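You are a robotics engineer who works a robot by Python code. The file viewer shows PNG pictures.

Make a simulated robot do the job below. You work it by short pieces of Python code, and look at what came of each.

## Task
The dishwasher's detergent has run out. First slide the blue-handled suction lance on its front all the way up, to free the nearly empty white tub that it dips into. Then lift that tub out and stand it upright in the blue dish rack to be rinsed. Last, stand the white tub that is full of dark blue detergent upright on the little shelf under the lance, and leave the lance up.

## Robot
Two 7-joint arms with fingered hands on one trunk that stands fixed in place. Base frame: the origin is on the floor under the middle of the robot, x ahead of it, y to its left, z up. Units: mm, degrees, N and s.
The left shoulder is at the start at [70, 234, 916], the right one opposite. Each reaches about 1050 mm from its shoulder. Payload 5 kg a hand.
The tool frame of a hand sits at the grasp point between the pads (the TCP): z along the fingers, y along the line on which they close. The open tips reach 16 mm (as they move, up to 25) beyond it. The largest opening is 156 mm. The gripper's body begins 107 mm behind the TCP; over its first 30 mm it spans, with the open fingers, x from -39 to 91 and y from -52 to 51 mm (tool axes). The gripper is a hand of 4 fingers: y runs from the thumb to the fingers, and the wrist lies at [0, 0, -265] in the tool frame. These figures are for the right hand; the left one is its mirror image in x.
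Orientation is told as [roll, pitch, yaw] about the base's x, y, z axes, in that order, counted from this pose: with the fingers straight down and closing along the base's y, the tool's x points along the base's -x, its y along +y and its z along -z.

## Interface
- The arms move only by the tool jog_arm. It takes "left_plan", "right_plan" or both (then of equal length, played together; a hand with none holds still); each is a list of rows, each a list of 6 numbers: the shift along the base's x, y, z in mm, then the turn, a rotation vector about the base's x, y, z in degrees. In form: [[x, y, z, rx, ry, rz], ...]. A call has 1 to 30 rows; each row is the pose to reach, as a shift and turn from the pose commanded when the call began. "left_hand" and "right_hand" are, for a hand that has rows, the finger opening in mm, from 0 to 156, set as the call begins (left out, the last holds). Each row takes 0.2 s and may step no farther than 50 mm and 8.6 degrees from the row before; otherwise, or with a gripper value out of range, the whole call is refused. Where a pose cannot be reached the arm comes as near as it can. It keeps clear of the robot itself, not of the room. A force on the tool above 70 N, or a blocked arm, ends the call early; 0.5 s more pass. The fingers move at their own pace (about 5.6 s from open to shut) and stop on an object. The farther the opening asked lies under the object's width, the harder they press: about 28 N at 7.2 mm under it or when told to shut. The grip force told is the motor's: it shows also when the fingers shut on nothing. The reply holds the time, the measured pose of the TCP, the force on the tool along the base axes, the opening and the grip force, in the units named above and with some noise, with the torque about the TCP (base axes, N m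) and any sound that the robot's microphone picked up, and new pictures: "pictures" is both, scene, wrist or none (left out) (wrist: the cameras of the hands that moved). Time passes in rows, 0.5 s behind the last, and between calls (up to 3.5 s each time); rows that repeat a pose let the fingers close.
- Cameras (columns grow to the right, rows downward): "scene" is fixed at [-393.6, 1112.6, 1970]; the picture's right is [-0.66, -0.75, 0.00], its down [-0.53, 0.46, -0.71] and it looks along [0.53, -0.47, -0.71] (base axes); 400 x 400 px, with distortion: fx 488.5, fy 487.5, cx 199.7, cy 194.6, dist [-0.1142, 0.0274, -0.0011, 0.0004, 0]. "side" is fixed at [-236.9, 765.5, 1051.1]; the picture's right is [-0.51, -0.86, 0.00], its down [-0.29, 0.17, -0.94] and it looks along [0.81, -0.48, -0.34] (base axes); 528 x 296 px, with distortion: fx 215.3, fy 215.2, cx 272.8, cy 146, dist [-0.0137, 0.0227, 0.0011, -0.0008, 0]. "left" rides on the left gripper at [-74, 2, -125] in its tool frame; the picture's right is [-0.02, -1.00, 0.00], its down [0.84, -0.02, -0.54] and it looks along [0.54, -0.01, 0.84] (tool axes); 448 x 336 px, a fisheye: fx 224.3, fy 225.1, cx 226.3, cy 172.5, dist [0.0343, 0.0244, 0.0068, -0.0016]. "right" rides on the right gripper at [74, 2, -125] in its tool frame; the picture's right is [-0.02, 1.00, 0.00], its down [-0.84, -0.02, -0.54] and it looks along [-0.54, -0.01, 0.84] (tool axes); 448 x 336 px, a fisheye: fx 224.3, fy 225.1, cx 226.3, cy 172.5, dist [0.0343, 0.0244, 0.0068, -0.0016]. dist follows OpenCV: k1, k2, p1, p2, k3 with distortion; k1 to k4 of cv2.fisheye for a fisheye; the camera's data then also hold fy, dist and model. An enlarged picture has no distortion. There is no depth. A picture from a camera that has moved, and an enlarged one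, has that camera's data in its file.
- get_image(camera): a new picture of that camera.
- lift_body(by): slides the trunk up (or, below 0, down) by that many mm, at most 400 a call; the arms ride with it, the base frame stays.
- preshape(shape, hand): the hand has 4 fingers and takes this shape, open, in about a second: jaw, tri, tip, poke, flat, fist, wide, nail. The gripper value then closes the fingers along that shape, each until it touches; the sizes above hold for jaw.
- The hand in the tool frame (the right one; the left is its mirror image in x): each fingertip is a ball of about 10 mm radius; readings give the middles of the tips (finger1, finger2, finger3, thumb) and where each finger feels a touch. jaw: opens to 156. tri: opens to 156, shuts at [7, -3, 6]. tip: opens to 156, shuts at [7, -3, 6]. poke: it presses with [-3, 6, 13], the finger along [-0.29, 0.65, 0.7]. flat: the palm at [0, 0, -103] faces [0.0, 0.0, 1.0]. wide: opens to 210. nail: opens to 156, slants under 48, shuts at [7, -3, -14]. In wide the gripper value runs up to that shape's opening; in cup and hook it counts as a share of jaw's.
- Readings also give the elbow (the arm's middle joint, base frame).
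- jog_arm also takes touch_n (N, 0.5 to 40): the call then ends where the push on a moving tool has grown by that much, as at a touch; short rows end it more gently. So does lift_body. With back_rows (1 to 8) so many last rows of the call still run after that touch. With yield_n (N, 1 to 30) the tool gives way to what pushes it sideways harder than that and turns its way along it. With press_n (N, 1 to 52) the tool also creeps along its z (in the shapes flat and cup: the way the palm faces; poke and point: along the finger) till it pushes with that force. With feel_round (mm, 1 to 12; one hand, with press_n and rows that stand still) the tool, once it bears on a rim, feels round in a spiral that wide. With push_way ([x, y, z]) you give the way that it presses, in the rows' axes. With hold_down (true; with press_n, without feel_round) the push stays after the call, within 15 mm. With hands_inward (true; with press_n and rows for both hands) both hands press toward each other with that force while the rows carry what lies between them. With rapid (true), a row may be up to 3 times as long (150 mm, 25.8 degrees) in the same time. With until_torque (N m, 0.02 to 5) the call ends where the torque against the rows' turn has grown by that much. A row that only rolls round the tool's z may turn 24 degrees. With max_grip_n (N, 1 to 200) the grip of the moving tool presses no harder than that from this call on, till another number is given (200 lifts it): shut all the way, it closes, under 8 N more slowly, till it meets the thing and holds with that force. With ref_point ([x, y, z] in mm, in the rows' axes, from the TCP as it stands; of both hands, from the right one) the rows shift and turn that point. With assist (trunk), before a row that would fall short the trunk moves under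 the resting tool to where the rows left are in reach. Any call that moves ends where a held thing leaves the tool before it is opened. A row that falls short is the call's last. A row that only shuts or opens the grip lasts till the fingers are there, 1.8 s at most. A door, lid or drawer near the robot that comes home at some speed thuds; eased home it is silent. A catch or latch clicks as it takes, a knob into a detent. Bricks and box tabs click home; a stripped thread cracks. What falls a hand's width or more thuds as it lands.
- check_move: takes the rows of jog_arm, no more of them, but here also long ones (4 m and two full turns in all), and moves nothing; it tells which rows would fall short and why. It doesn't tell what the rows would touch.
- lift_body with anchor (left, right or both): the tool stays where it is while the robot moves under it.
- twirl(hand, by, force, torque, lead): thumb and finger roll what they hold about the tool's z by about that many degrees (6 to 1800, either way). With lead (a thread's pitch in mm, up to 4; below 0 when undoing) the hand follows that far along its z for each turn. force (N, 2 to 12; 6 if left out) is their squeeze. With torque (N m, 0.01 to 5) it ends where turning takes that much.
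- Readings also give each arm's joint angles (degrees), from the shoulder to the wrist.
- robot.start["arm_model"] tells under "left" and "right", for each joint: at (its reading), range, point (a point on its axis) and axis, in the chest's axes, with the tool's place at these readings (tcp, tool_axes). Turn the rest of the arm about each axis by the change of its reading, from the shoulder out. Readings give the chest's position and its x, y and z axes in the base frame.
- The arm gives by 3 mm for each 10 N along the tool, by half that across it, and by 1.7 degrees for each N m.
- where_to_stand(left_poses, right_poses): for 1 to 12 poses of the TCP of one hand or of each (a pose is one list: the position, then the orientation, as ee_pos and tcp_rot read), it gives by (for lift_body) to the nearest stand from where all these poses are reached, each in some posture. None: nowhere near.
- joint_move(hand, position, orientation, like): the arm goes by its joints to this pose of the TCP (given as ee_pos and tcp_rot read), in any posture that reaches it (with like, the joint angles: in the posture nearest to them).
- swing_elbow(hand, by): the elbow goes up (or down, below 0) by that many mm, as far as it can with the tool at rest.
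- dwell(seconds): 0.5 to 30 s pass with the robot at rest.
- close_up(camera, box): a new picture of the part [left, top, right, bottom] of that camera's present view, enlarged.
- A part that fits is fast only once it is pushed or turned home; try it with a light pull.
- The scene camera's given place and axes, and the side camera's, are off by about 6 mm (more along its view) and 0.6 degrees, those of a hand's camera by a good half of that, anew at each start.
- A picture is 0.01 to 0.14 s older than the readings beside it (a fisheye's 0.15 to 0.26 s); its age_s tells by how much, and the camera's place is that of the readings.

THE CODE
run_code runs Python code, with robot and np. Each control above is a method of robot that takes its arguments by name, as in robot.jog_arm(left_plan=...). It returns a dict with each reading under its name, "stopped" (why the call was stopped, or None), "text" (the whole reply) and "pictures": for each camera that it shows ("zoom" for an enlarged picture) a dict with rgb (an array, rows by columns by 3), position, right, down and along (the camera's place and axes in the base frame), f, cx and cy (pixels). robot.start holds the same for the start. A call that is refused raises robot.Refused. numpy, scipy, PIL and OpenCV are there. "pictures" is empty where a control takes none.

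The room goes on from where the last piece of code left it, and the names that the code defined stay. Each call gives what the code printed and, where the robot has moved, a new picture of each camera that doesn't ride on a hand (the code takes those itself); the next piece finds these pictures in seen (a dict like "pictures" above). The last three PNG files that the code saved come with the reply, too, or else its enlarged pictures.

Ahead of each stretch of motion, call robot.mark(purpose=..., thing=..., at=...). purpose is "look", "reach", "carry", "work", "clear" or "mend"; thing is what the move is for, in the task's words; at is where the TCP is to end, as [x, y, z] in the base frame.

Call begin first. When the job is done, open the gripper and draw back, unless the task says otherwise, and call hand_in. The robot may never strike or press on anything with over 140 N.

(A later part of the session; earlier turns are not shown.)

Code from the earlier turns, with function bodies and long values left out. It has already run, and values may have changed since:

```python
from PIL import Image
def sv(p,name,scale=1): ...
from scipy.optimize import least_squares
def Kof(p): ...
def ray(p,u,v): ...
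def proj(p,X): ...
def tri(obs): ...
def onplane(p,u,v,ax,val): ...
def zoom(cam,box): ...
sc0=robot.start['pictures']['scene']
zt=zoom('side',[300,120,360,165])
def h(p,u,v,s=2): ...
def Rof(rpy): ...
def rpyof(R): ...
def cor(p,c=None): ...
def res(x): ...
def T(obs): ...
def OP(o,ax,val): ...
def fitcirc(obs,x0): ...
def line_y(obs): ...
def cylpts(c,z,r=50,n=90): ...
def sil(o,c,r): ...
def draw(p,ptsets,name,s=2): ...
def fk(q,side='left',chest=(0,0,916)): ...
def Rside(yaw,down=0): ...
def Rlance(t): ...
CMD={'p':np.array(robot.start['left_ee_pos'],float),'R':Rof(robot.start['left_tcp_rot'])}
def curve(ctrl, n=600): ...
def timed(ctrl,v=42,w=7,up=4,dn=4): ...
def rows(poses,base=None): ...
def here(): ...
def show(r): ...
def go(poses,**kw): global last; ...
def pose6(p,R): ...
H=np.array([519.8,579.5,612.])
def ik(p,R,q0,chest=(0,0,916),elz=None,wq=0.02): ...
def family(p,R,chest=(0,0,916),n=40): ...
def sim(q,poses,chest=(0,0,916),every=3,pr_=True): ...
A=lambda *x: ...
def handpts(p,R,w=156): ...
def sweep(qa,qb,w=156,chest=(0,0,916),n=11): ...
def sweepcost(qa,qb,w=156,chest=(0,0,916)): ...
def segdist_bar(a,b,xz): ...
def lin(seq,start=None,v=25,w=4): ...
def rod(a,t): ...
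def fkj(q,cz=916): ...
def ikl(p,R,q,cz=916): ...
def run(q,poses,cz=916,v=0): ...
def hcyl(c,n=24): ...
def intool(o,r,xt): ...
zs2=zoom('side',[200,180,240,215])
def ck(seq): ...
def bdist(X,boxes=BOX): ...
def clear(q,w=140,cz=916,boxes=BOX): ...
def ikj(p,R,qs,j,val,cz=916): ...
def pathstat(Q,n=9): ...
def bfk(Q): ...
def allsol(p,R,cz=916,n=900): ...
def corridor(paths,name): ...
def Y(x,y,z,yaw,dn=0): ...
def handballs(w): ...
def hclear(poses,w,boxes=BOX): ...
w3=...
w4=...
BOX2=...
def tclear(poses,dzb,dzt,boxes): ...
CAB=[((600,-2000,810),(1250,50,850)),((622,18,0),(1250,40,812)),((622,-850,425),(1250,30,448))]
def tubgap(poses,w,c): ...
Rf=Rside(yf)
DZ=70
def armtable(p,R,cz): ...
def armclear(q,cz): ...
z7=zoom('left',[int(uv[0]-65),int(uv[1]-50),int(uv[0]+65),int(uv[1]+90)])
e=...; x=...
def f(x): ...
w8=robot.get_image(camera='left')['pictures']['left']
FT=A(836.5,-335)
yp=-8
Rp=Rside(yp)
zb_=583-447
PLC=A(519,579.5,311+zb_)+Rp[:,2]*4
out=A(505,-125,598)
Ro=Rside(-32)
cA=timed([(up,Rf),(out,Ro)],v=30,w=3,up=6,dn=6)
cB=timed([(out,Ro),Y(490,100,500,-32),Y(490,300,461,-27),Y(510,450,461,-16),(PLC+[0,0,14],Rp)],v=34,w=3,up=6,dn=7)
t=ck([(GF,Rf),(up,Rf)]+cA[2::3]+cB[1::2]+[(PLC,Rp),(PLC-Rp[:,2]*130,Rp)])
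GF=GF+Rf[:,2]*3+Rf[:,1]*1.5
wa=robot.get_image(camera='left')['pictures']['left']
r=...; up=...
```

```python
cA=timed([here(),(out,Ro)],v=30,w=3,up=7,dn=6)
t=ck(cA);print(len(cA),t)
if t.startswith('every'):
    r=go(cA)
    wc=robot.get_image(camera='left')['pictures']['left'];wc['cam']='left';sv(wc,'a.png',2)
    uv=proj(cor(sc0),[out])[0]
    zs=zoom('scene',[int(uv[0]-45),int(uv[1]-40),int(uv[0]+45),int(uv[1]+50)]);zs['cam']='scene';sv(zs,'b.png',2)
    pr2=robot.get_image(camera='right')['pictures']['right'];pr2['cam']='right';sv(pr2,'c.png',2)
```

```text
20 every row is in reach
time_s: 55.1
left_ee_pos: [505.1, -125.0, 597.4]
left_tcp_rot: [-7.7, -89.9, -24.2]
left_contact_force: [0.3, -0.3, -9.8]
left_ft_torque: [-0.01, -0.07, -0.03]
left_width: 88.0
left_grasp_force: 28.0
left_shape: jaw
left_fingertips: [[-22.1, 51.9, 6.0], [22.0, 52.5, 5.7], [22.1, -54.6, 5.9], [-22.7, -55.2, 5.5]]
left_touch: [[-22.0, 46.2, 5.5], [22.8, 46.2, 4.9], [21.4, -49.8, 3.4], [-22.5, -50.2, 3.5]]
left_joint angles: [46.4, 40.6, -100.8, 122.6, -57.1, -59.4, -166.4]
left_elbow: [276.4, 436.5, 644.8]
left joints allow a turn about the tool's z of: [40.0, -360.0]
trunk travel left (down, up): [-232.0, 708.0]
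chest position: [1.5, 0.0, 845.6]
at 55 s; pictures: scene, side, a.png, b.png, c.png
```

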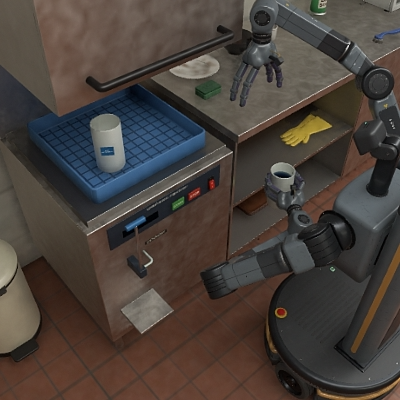

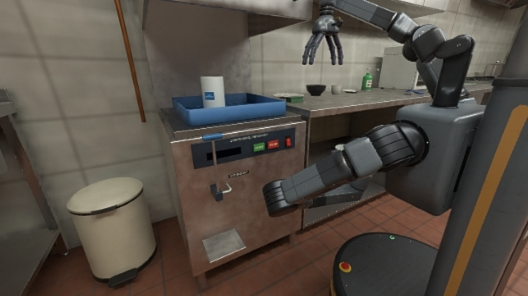

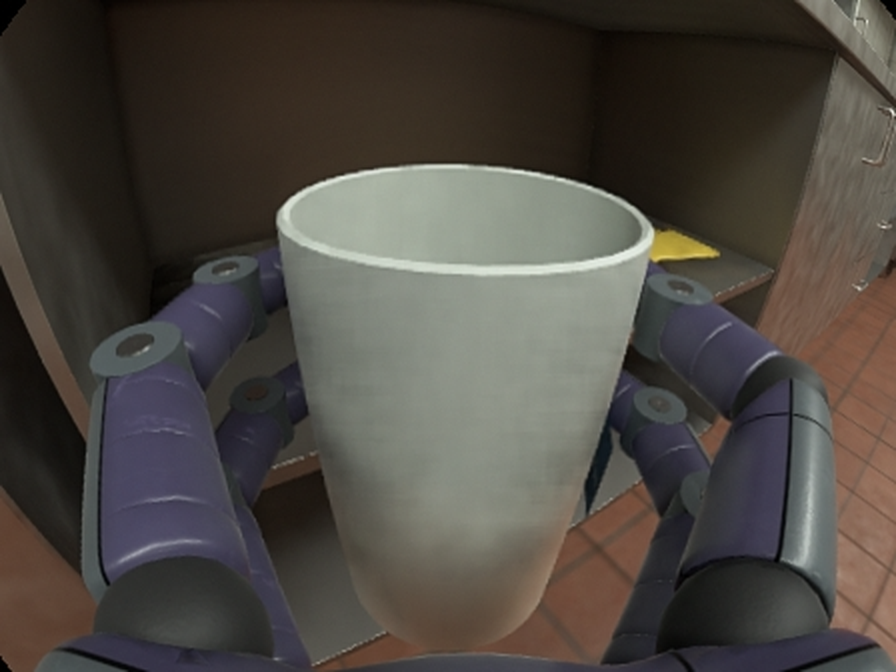

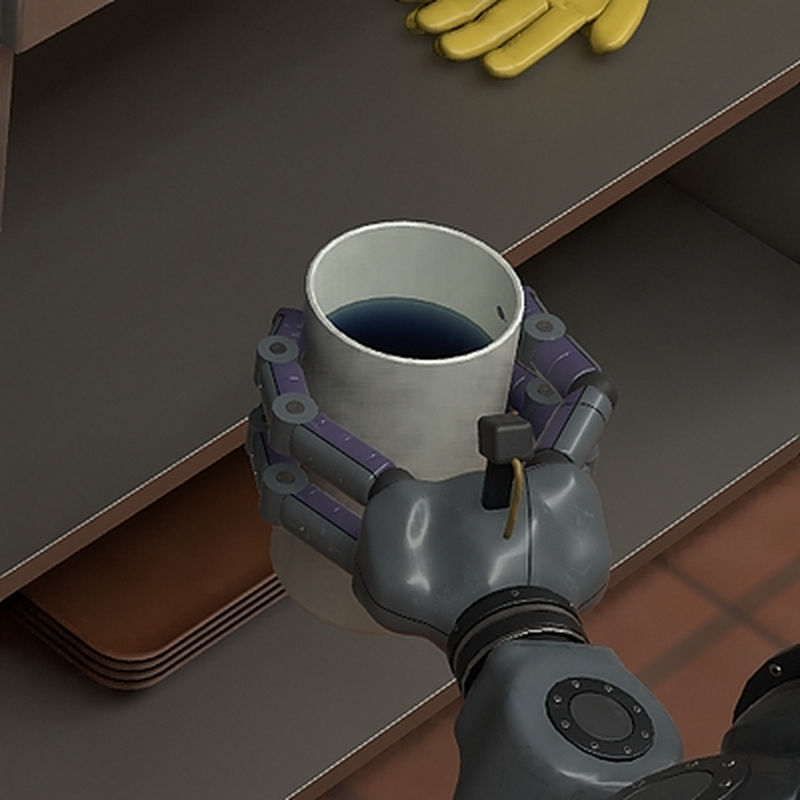

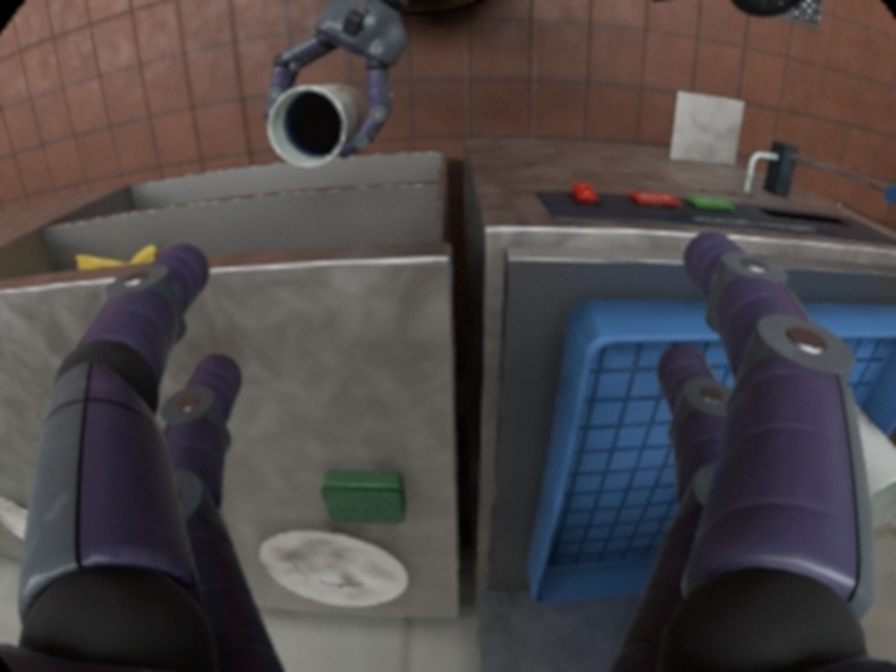

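```python
print('lance tip',OP(h(w3,479,82),0,519.8),OP(h(w4,512,76),0,519.8),'shelf edge',OP(h(w3,332,492),0,452.4),OP(h(w3,586,508),0,452.4))
rim=[h(wc,277,220),h(wc,655,235),h(wc,460,163),h(wc,480,276),h(wc,340,177),h(wc,590,182)]
def f(x): return [np.hypot(*(OP(o,2,x[2])[:2]-x[:2]))-49.8 for o in rim]
xx=least_squares(f,[503,-124,644]).x;offT=Rof(r['left_tcp_rot']).T@(xx-np.array(r['left_ee_pos']));print('rim in tool',offT)
zb_=137;PLC=A(519.5,579.5,311+zb_)-Rp[:,2]*offT[2]-Rp[:,1]*offT[1]
cB=timed([here(),Y(490,100,500,-32),Y(490,300,463,-27),Y(510,450,464,-16),(PLC+[0,0,16],Rp)],v=33,w=3,up=6,dn=9)
print(len(cB),ck(cB),PLC)
print(run(np.array(r['left_joint angles']),cB,846,v=2))
```

```text
lance tip [519.8 581.5 529.3] [519.8 579.  530.3] shelf edge [452.4 658.5 310.2] [452.4 503.5 308.9]
rim in tool [-49.6  -2.9  -9.6]
30 every row is in reach [529.4 581.  448. ]
    [ 505. -124.  598.] [  46.   41. -101.  123.  -57.  -59. -166.] [273. 439. 643.] 0
    [ 504. -109.  591.] [  46.   44. -101.  123.  -59.  -59. -164.] [265. 452. 650.] 0
    [501. -64. 572.] [  46.   51. -103.  124.  -65.  -56. -157.] [241. 487. 670.] 0
    [498.  -5. 548.] [  46.   61. -104.  124.  -74.  -53. -146.] [207. 525. 701.] 0
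    [494.  56. 525.] [  46.   69. -106.  123.  -84.  -51. -135.] [175. 551. 733.] 0
    [492. 117. 503.] [  47.   76. -107.  120.  -93.  -51. -123.] [146. 568. 762.] 0
    [490. 179. 486.] [  47.   82. -108.  117. -101.  -52. -112.] [121. 577. 785.] 0
    [490. 243. 474.] [  48.   87. -109.  113. -106.  -54. -103.] [100. 583. 805.] 0
    [493. 308. 466.] [  48.   90. -109.  109. -109.  -56.  -96.] [ 84. 585. 819.] 0
    [500. 372. 463.] [  48.   93. -109.  104. -109.  -59.  -91.] [ 73. 586. 829.] 0
    [508. 437. 464.] [  48.   95. -109.  100. -108.  -60.  -86.] [ 65. 586. 836.] 0
    [517. 498. 464.] [  49.   95. -108.   94. -107.  -61.  -82.] [ 63. 586. 839.] 0
    [524. 546. 464.] [  49.   95. -108.   89. -106.  -61.  -78.] [ 64. 586. 838.] 0
    [528. 573. 464.] [  49.   95. -108.   86. -106.  -61.  -76.] [ 65. 586. 837.] 0
    [529. 581. 464.] [  49.   94. -108.   86. -106.  -61.  -75.] [ 66. 586. 836.] 0
(array([  49. ,   94.5, -108. ,   85.6, -105.6,  -61.3,  -75.4]), (0, 6, 6))
at 55 s; pictures: scene, side
```

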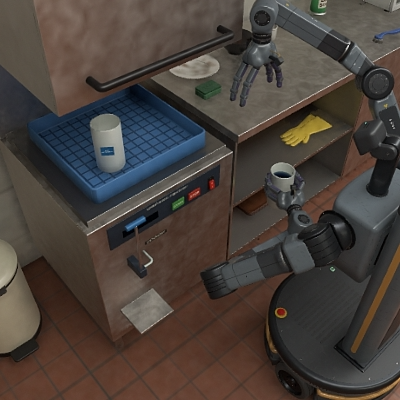

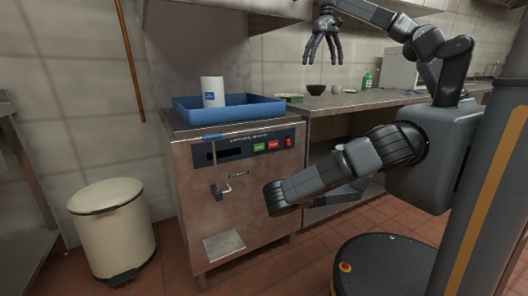

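```python
PLC=A(525.5,581,448)
cB=timed([here(),Y(490,100,500,-32),Y(490,300,463,-27),Y(510,450,464,-16),(PLC+[0,0,15],Rp)],v=33,w=3,up=6,dn=9)
t=ck(cB);print(len(cB),t)
if t.startswith('every'):
    robot.mark(purpose='carry',thing='full white tub to the little shelf under the lance',at=[float(x) for x in PLC])
    r=go(cB)
    wd=robot.get_image(camera='left')['pictures']['left'];wd['cam']='left';sv(wd,'a.png',2)
    zs=zoom('scene',[105,240,195,340]);zs['cam']='scene';draw(zs,[cylpts([519.8,579.5],510,49.8,40)],'b.png')
    zq=zoom('right',[325,30,425,110]);zq['cam']='right';draw(zq,[cylpts([519.8,579.5],510,49.8,40)],'c.png')
```

```text
30 every row is in reach
time_s: 61.1
left_ee_pos: [525.9, 581.0, 462.5]
left_tcp_rot: [22.9, -89.7, -30.9]
left_contact_force: [-0.1, -0.3, -10.3]
left_ft_torque: [-0.01, -0.03, -0.02]
left_width: 88.0
left_grasp_force: 28.3
left_shape: jaw
left_fingertips: [[-22.1, 51.9, 6.0], [22.0, 52.5, 5.7], [21.5, -54.5, 5.8], [-22.7, -55.2, 5.5]]
left_touch: [[-22.5, 46.0, 6.0], [22.0, 45.2, 5.1], [21.9, -49.0, 3.2], [-22.4, -49.8, 3.5]]
left_joint angles: [46.6, 94.9, -106.2, 86.1, -105.4, -61.6, -75.9]
left_elbow: [65.5, 586.5, 838.1]
left joints allow a turn about the tool's z of: [90.0, -240.0]
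trunk travel left (down, up): [-232.0, 708.0]
chest position: [-0.2, 1.7, 845.8]
at 61 s; pictures: scene, side, a.png, b.png, c.png
```

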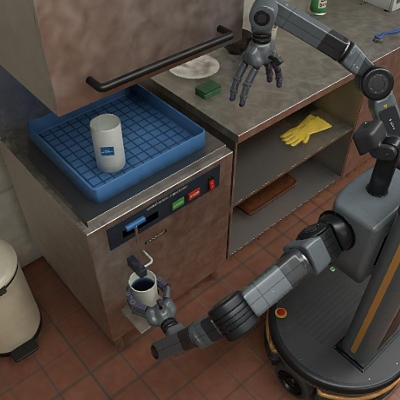

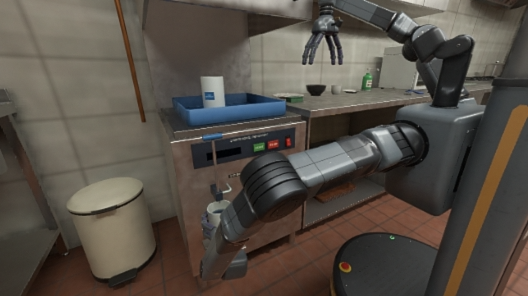

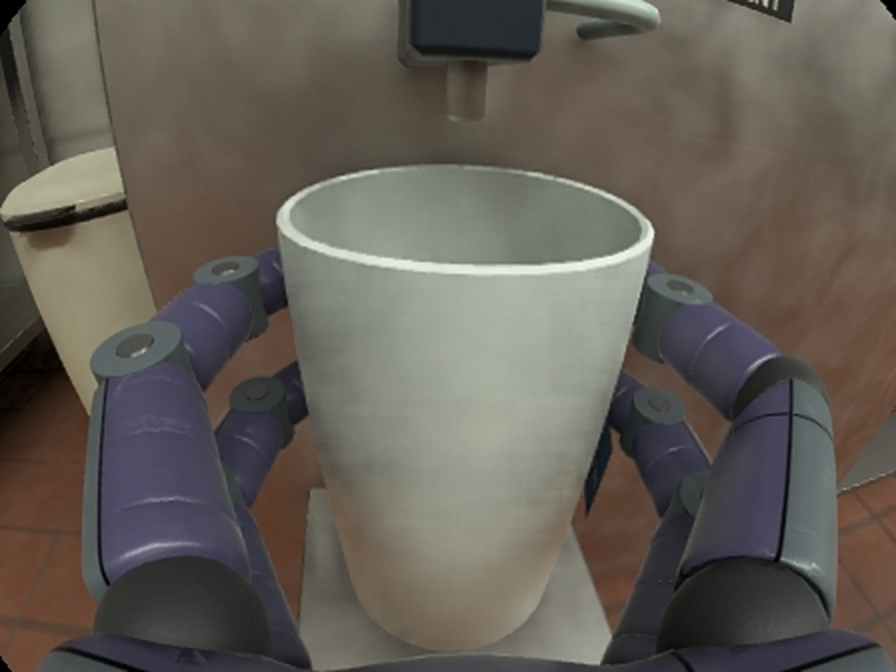

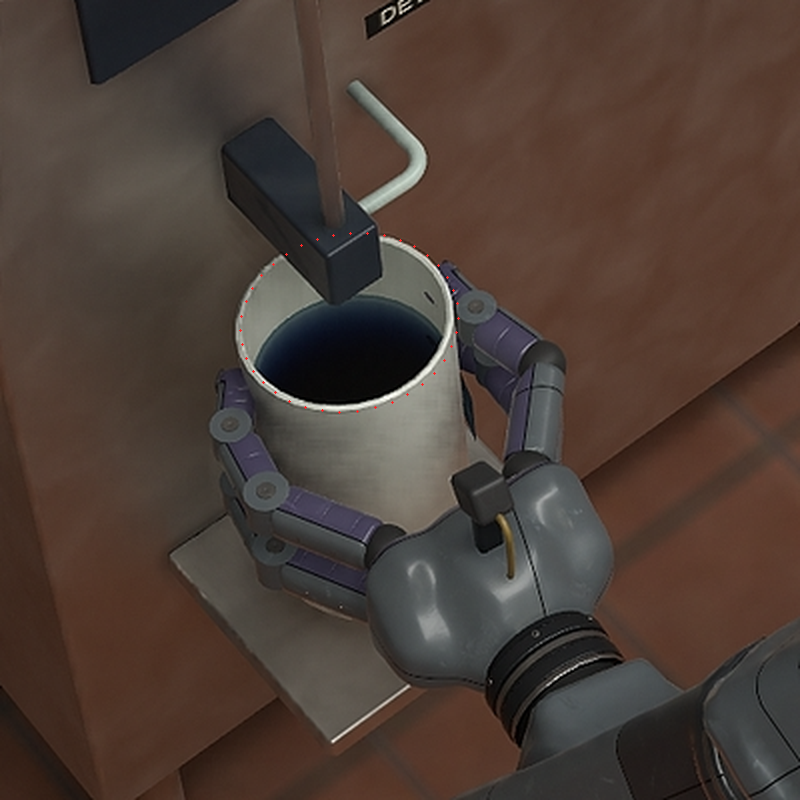

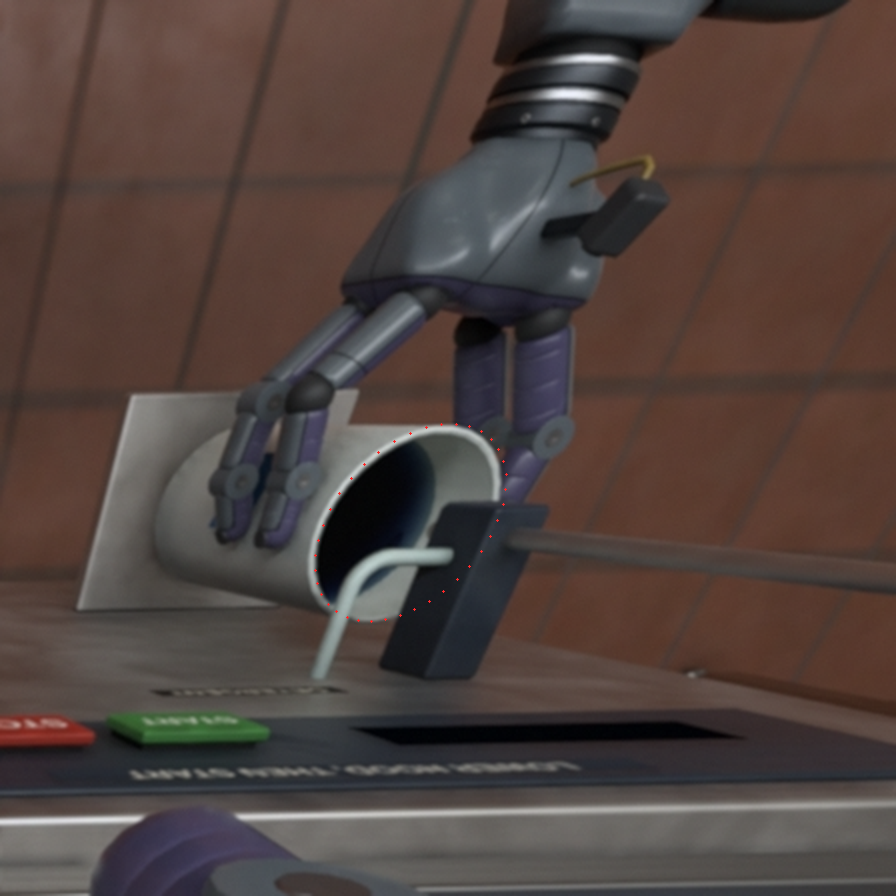

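```python
p0=CMD['p'].copy()
r=go([(p0-[0,0,2*i],Rp) for i in range(1,13)],touch_n=11)
```

```text
time_s: 63.8
left_ee_pos: [524.2, 582.3, 447.1]
left_tcp_rot: [152.7, -89.9, -160.7]
left_contact_force: [-1.8, -0.4, -5.2]
left_ft_torque: [-0.03, -0.12, -0.02]
left_width: 87.9
left_grasp_force: 27.4
left_shape: jaw
left_fingertips: [[-22.1, 51.9, 6.0], [22.0, 52.5, 5.7], [21.5, -54.5, 5.8], [-22.7, -55.2, 5.5]]
left_touch: [[-22.3, 45.4, 5.7], [21.6, 45.7, 5.1], [21.8, -48.6, 3.3], [-22.9, -49.9, 3.2]]
left_joint angles: [45.4, 92.5, -106.8, 83.5, -104.3, -63.6, -76.0]
left_elbow: [75.0, 585.5, 829.8]
left joints allow a turn about the tool's z of: [90.0, -240.0]
trunk travel left (down, up): [-232.0, 708.0]
chest position: [-0.5, 1.5, 845.7]
stopped in row 11 (left hand): the force on the tool changed by as much as was asked; the commanded pose now lies on the row's line, as far along as the tool got
at 64 s; pictures: scene, side
```

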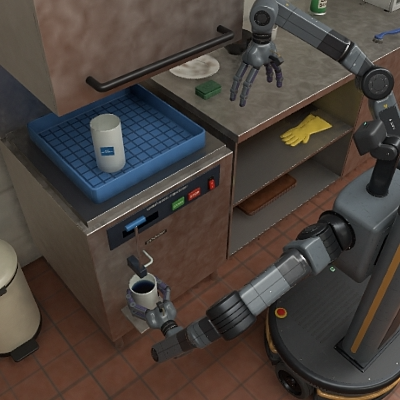

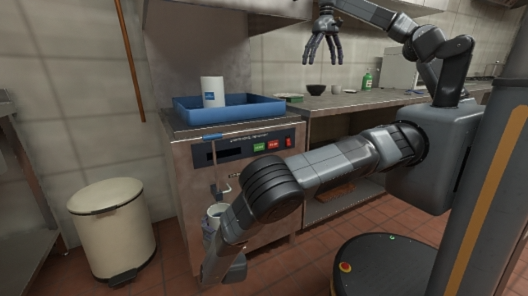

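```python
CMD['p']=A(525.5,581,447);CMD['R']=Rp
end=CMD['p']-Rp[:,2]*165+[0,0,15]
robot.mark(purpose='clear',thing='full white tub on the little shelf',at=[float(x) for x in end])
r=go([(CMD['p']-[0,0,0.8],Rp)]*6,left_hand=140)
pl5=timed([here(),(end,Rp)],v=32,up=3,dn=3);t=ck(pl5);print(t)
if r['left_width']>125 and t.startswith('every'):
    r=go(pl5)
    we=robot.get_image(camera='left')['pictures']['left'];we['cam']='left';draw(we,[cylpts([519.8,579.5],494.7,49.8,60)],'a.png')
    zs=zoom('scene',[85,95,255,345]);zs['cam']='scene';draw(zs,[hcyl(H+[0,0,201],10)],'b.png')
    zq=zoom('side',[165,70,315,180]);zq['cam']='side';sv(zq,'c.png',2)
```

```text
time_s: 67.3
left_ee_pos: [526.1, 580.5, 448.5]
left_tcp_rot: [53.4, -89.9, -61.4]
left_contact_force: [-0.5, -0.9, 0.2]
left_mean force: [-0.16, 0.07, -0.08]
left_ft_torque: [0.01, -0.02, 0.0]
left_width: 138.6
left_grasp_force: 0.2
left_shape: jaw
left_fingertips: [[-21.6, 79.0, 6.7], [22.0, 79.1, 6.3], [22.7, -79.3, 6.3], [-22.5, -79.1, 6.2]]
left_joint angles: [45.4, 92.3, -106.7, 83.4, -104.2, -63.3, -76.1]
left_elbow: [75.7, 587.3, 830.7]
left joints allow a turn about the tool's z of: [90.0, -240.0]
trunk travel left (down, up): [-231.0, 709.0]
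chest position: [-0.6, 1.2, 845.8]
every row is in reach
time_s: 69.5
left_ee_pos: [362.2, 604.3, 462.0]
left_tcp_rot: [47.1, -89.9, -55.0]
left_contact_force: [0.0, 0.3, 1.1]
left_ft_torque: [0.01, 0.01, 0.03]
left_width: 138.6
left_grasp_force: 0.0
left_shape: jaw
left_fingertips: [[-21.6, 79.0, 6.7], [22.0, 79.1, 6.3], [22.7, -79.3, 6.3], [-22.5, -79.1, 6.2]]
left_joint angles: [40.2, 103.1, -117.1, 89.1, -106.7, -79.6, -75.8]
left_elbow: [26.1, 582.4, 875.8]
left joints allow a turn about the tool's z of: [90.0, -240.0]
trunk travel left (down, up): [-231.0, 709.0]
chest position: [-0.8, 0.8, 846.7]
at 70 s; pictures: scene, side, a.png, b.png, c.png
```

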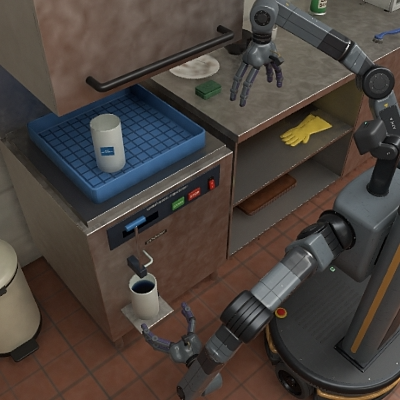

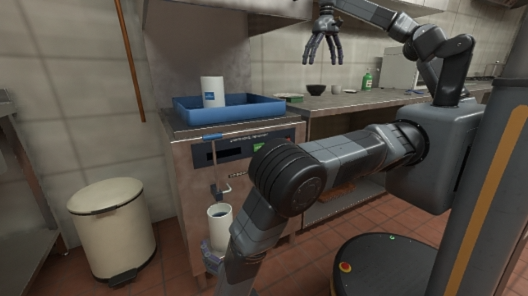

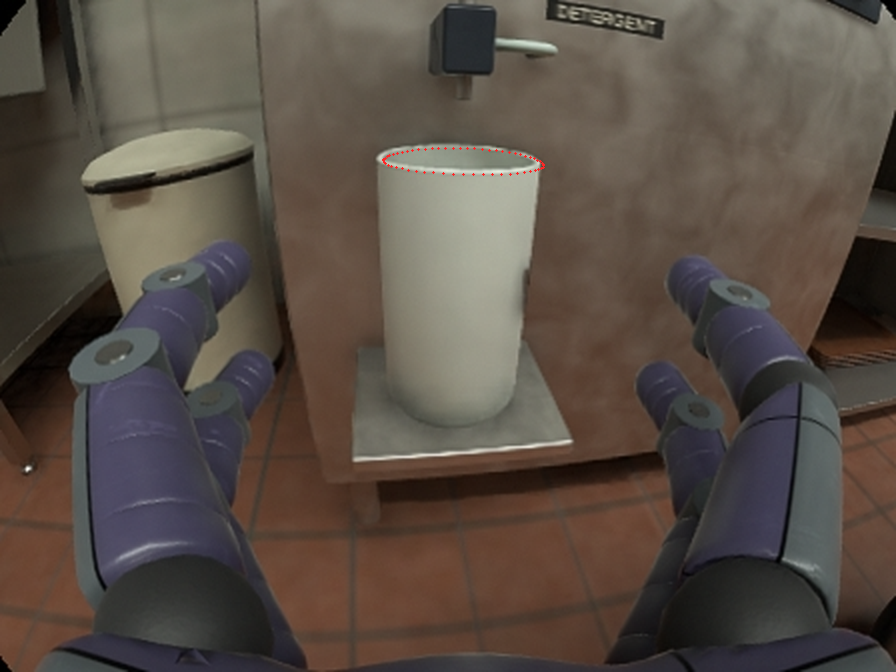

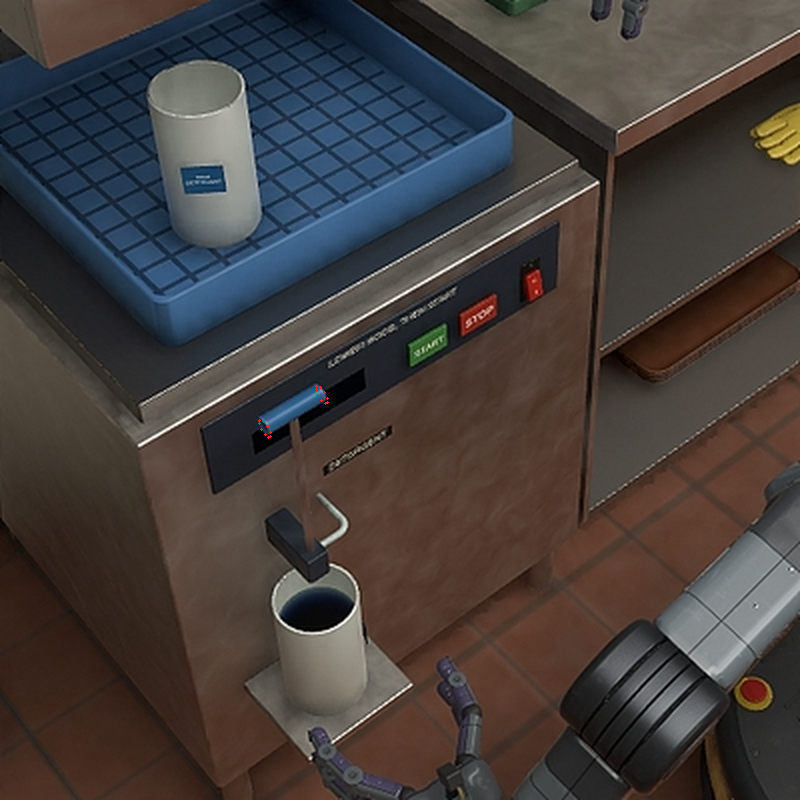

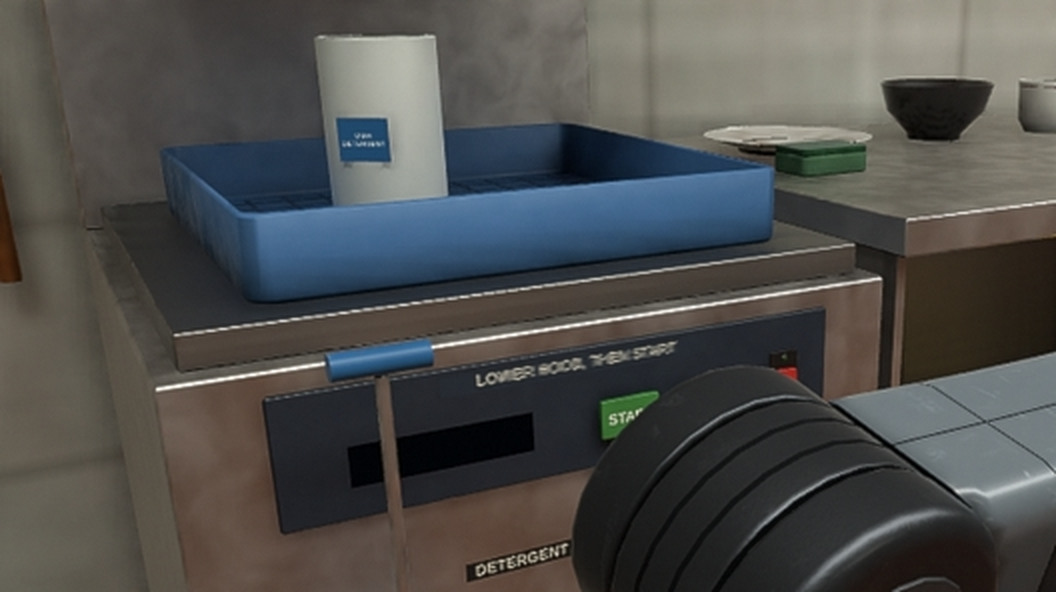

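```python
zs3=zoom('side',[200,180,240,215]);zs3['cam']='side'
Image.fromarray(np.concatenate([np.array(zs2['rgb']),np.array(zs3['rgb'])],1).astype('uint8')).save('a.png')
print('tip',OP(h(we,464,97),0,519.8),'handle',OP(h(zq,380,360),0,519.8))
```

```text
tip [519.8 580.2 533.2] handle [519.8 579.9 816.7]
at 70 s; pictures: a.png
```

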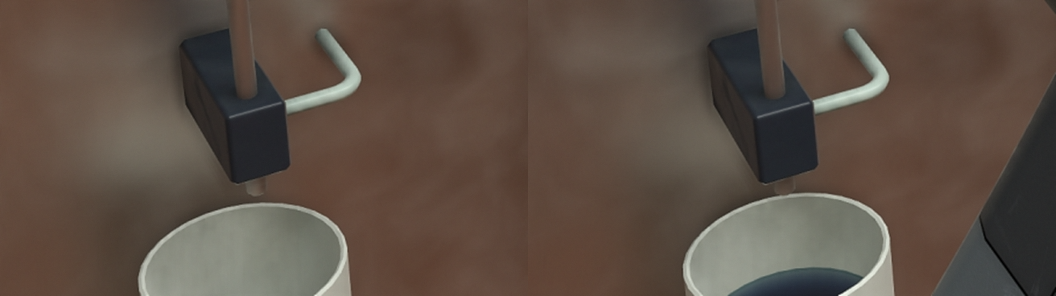

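Request:
hand_in()

```text
Handed in.
```

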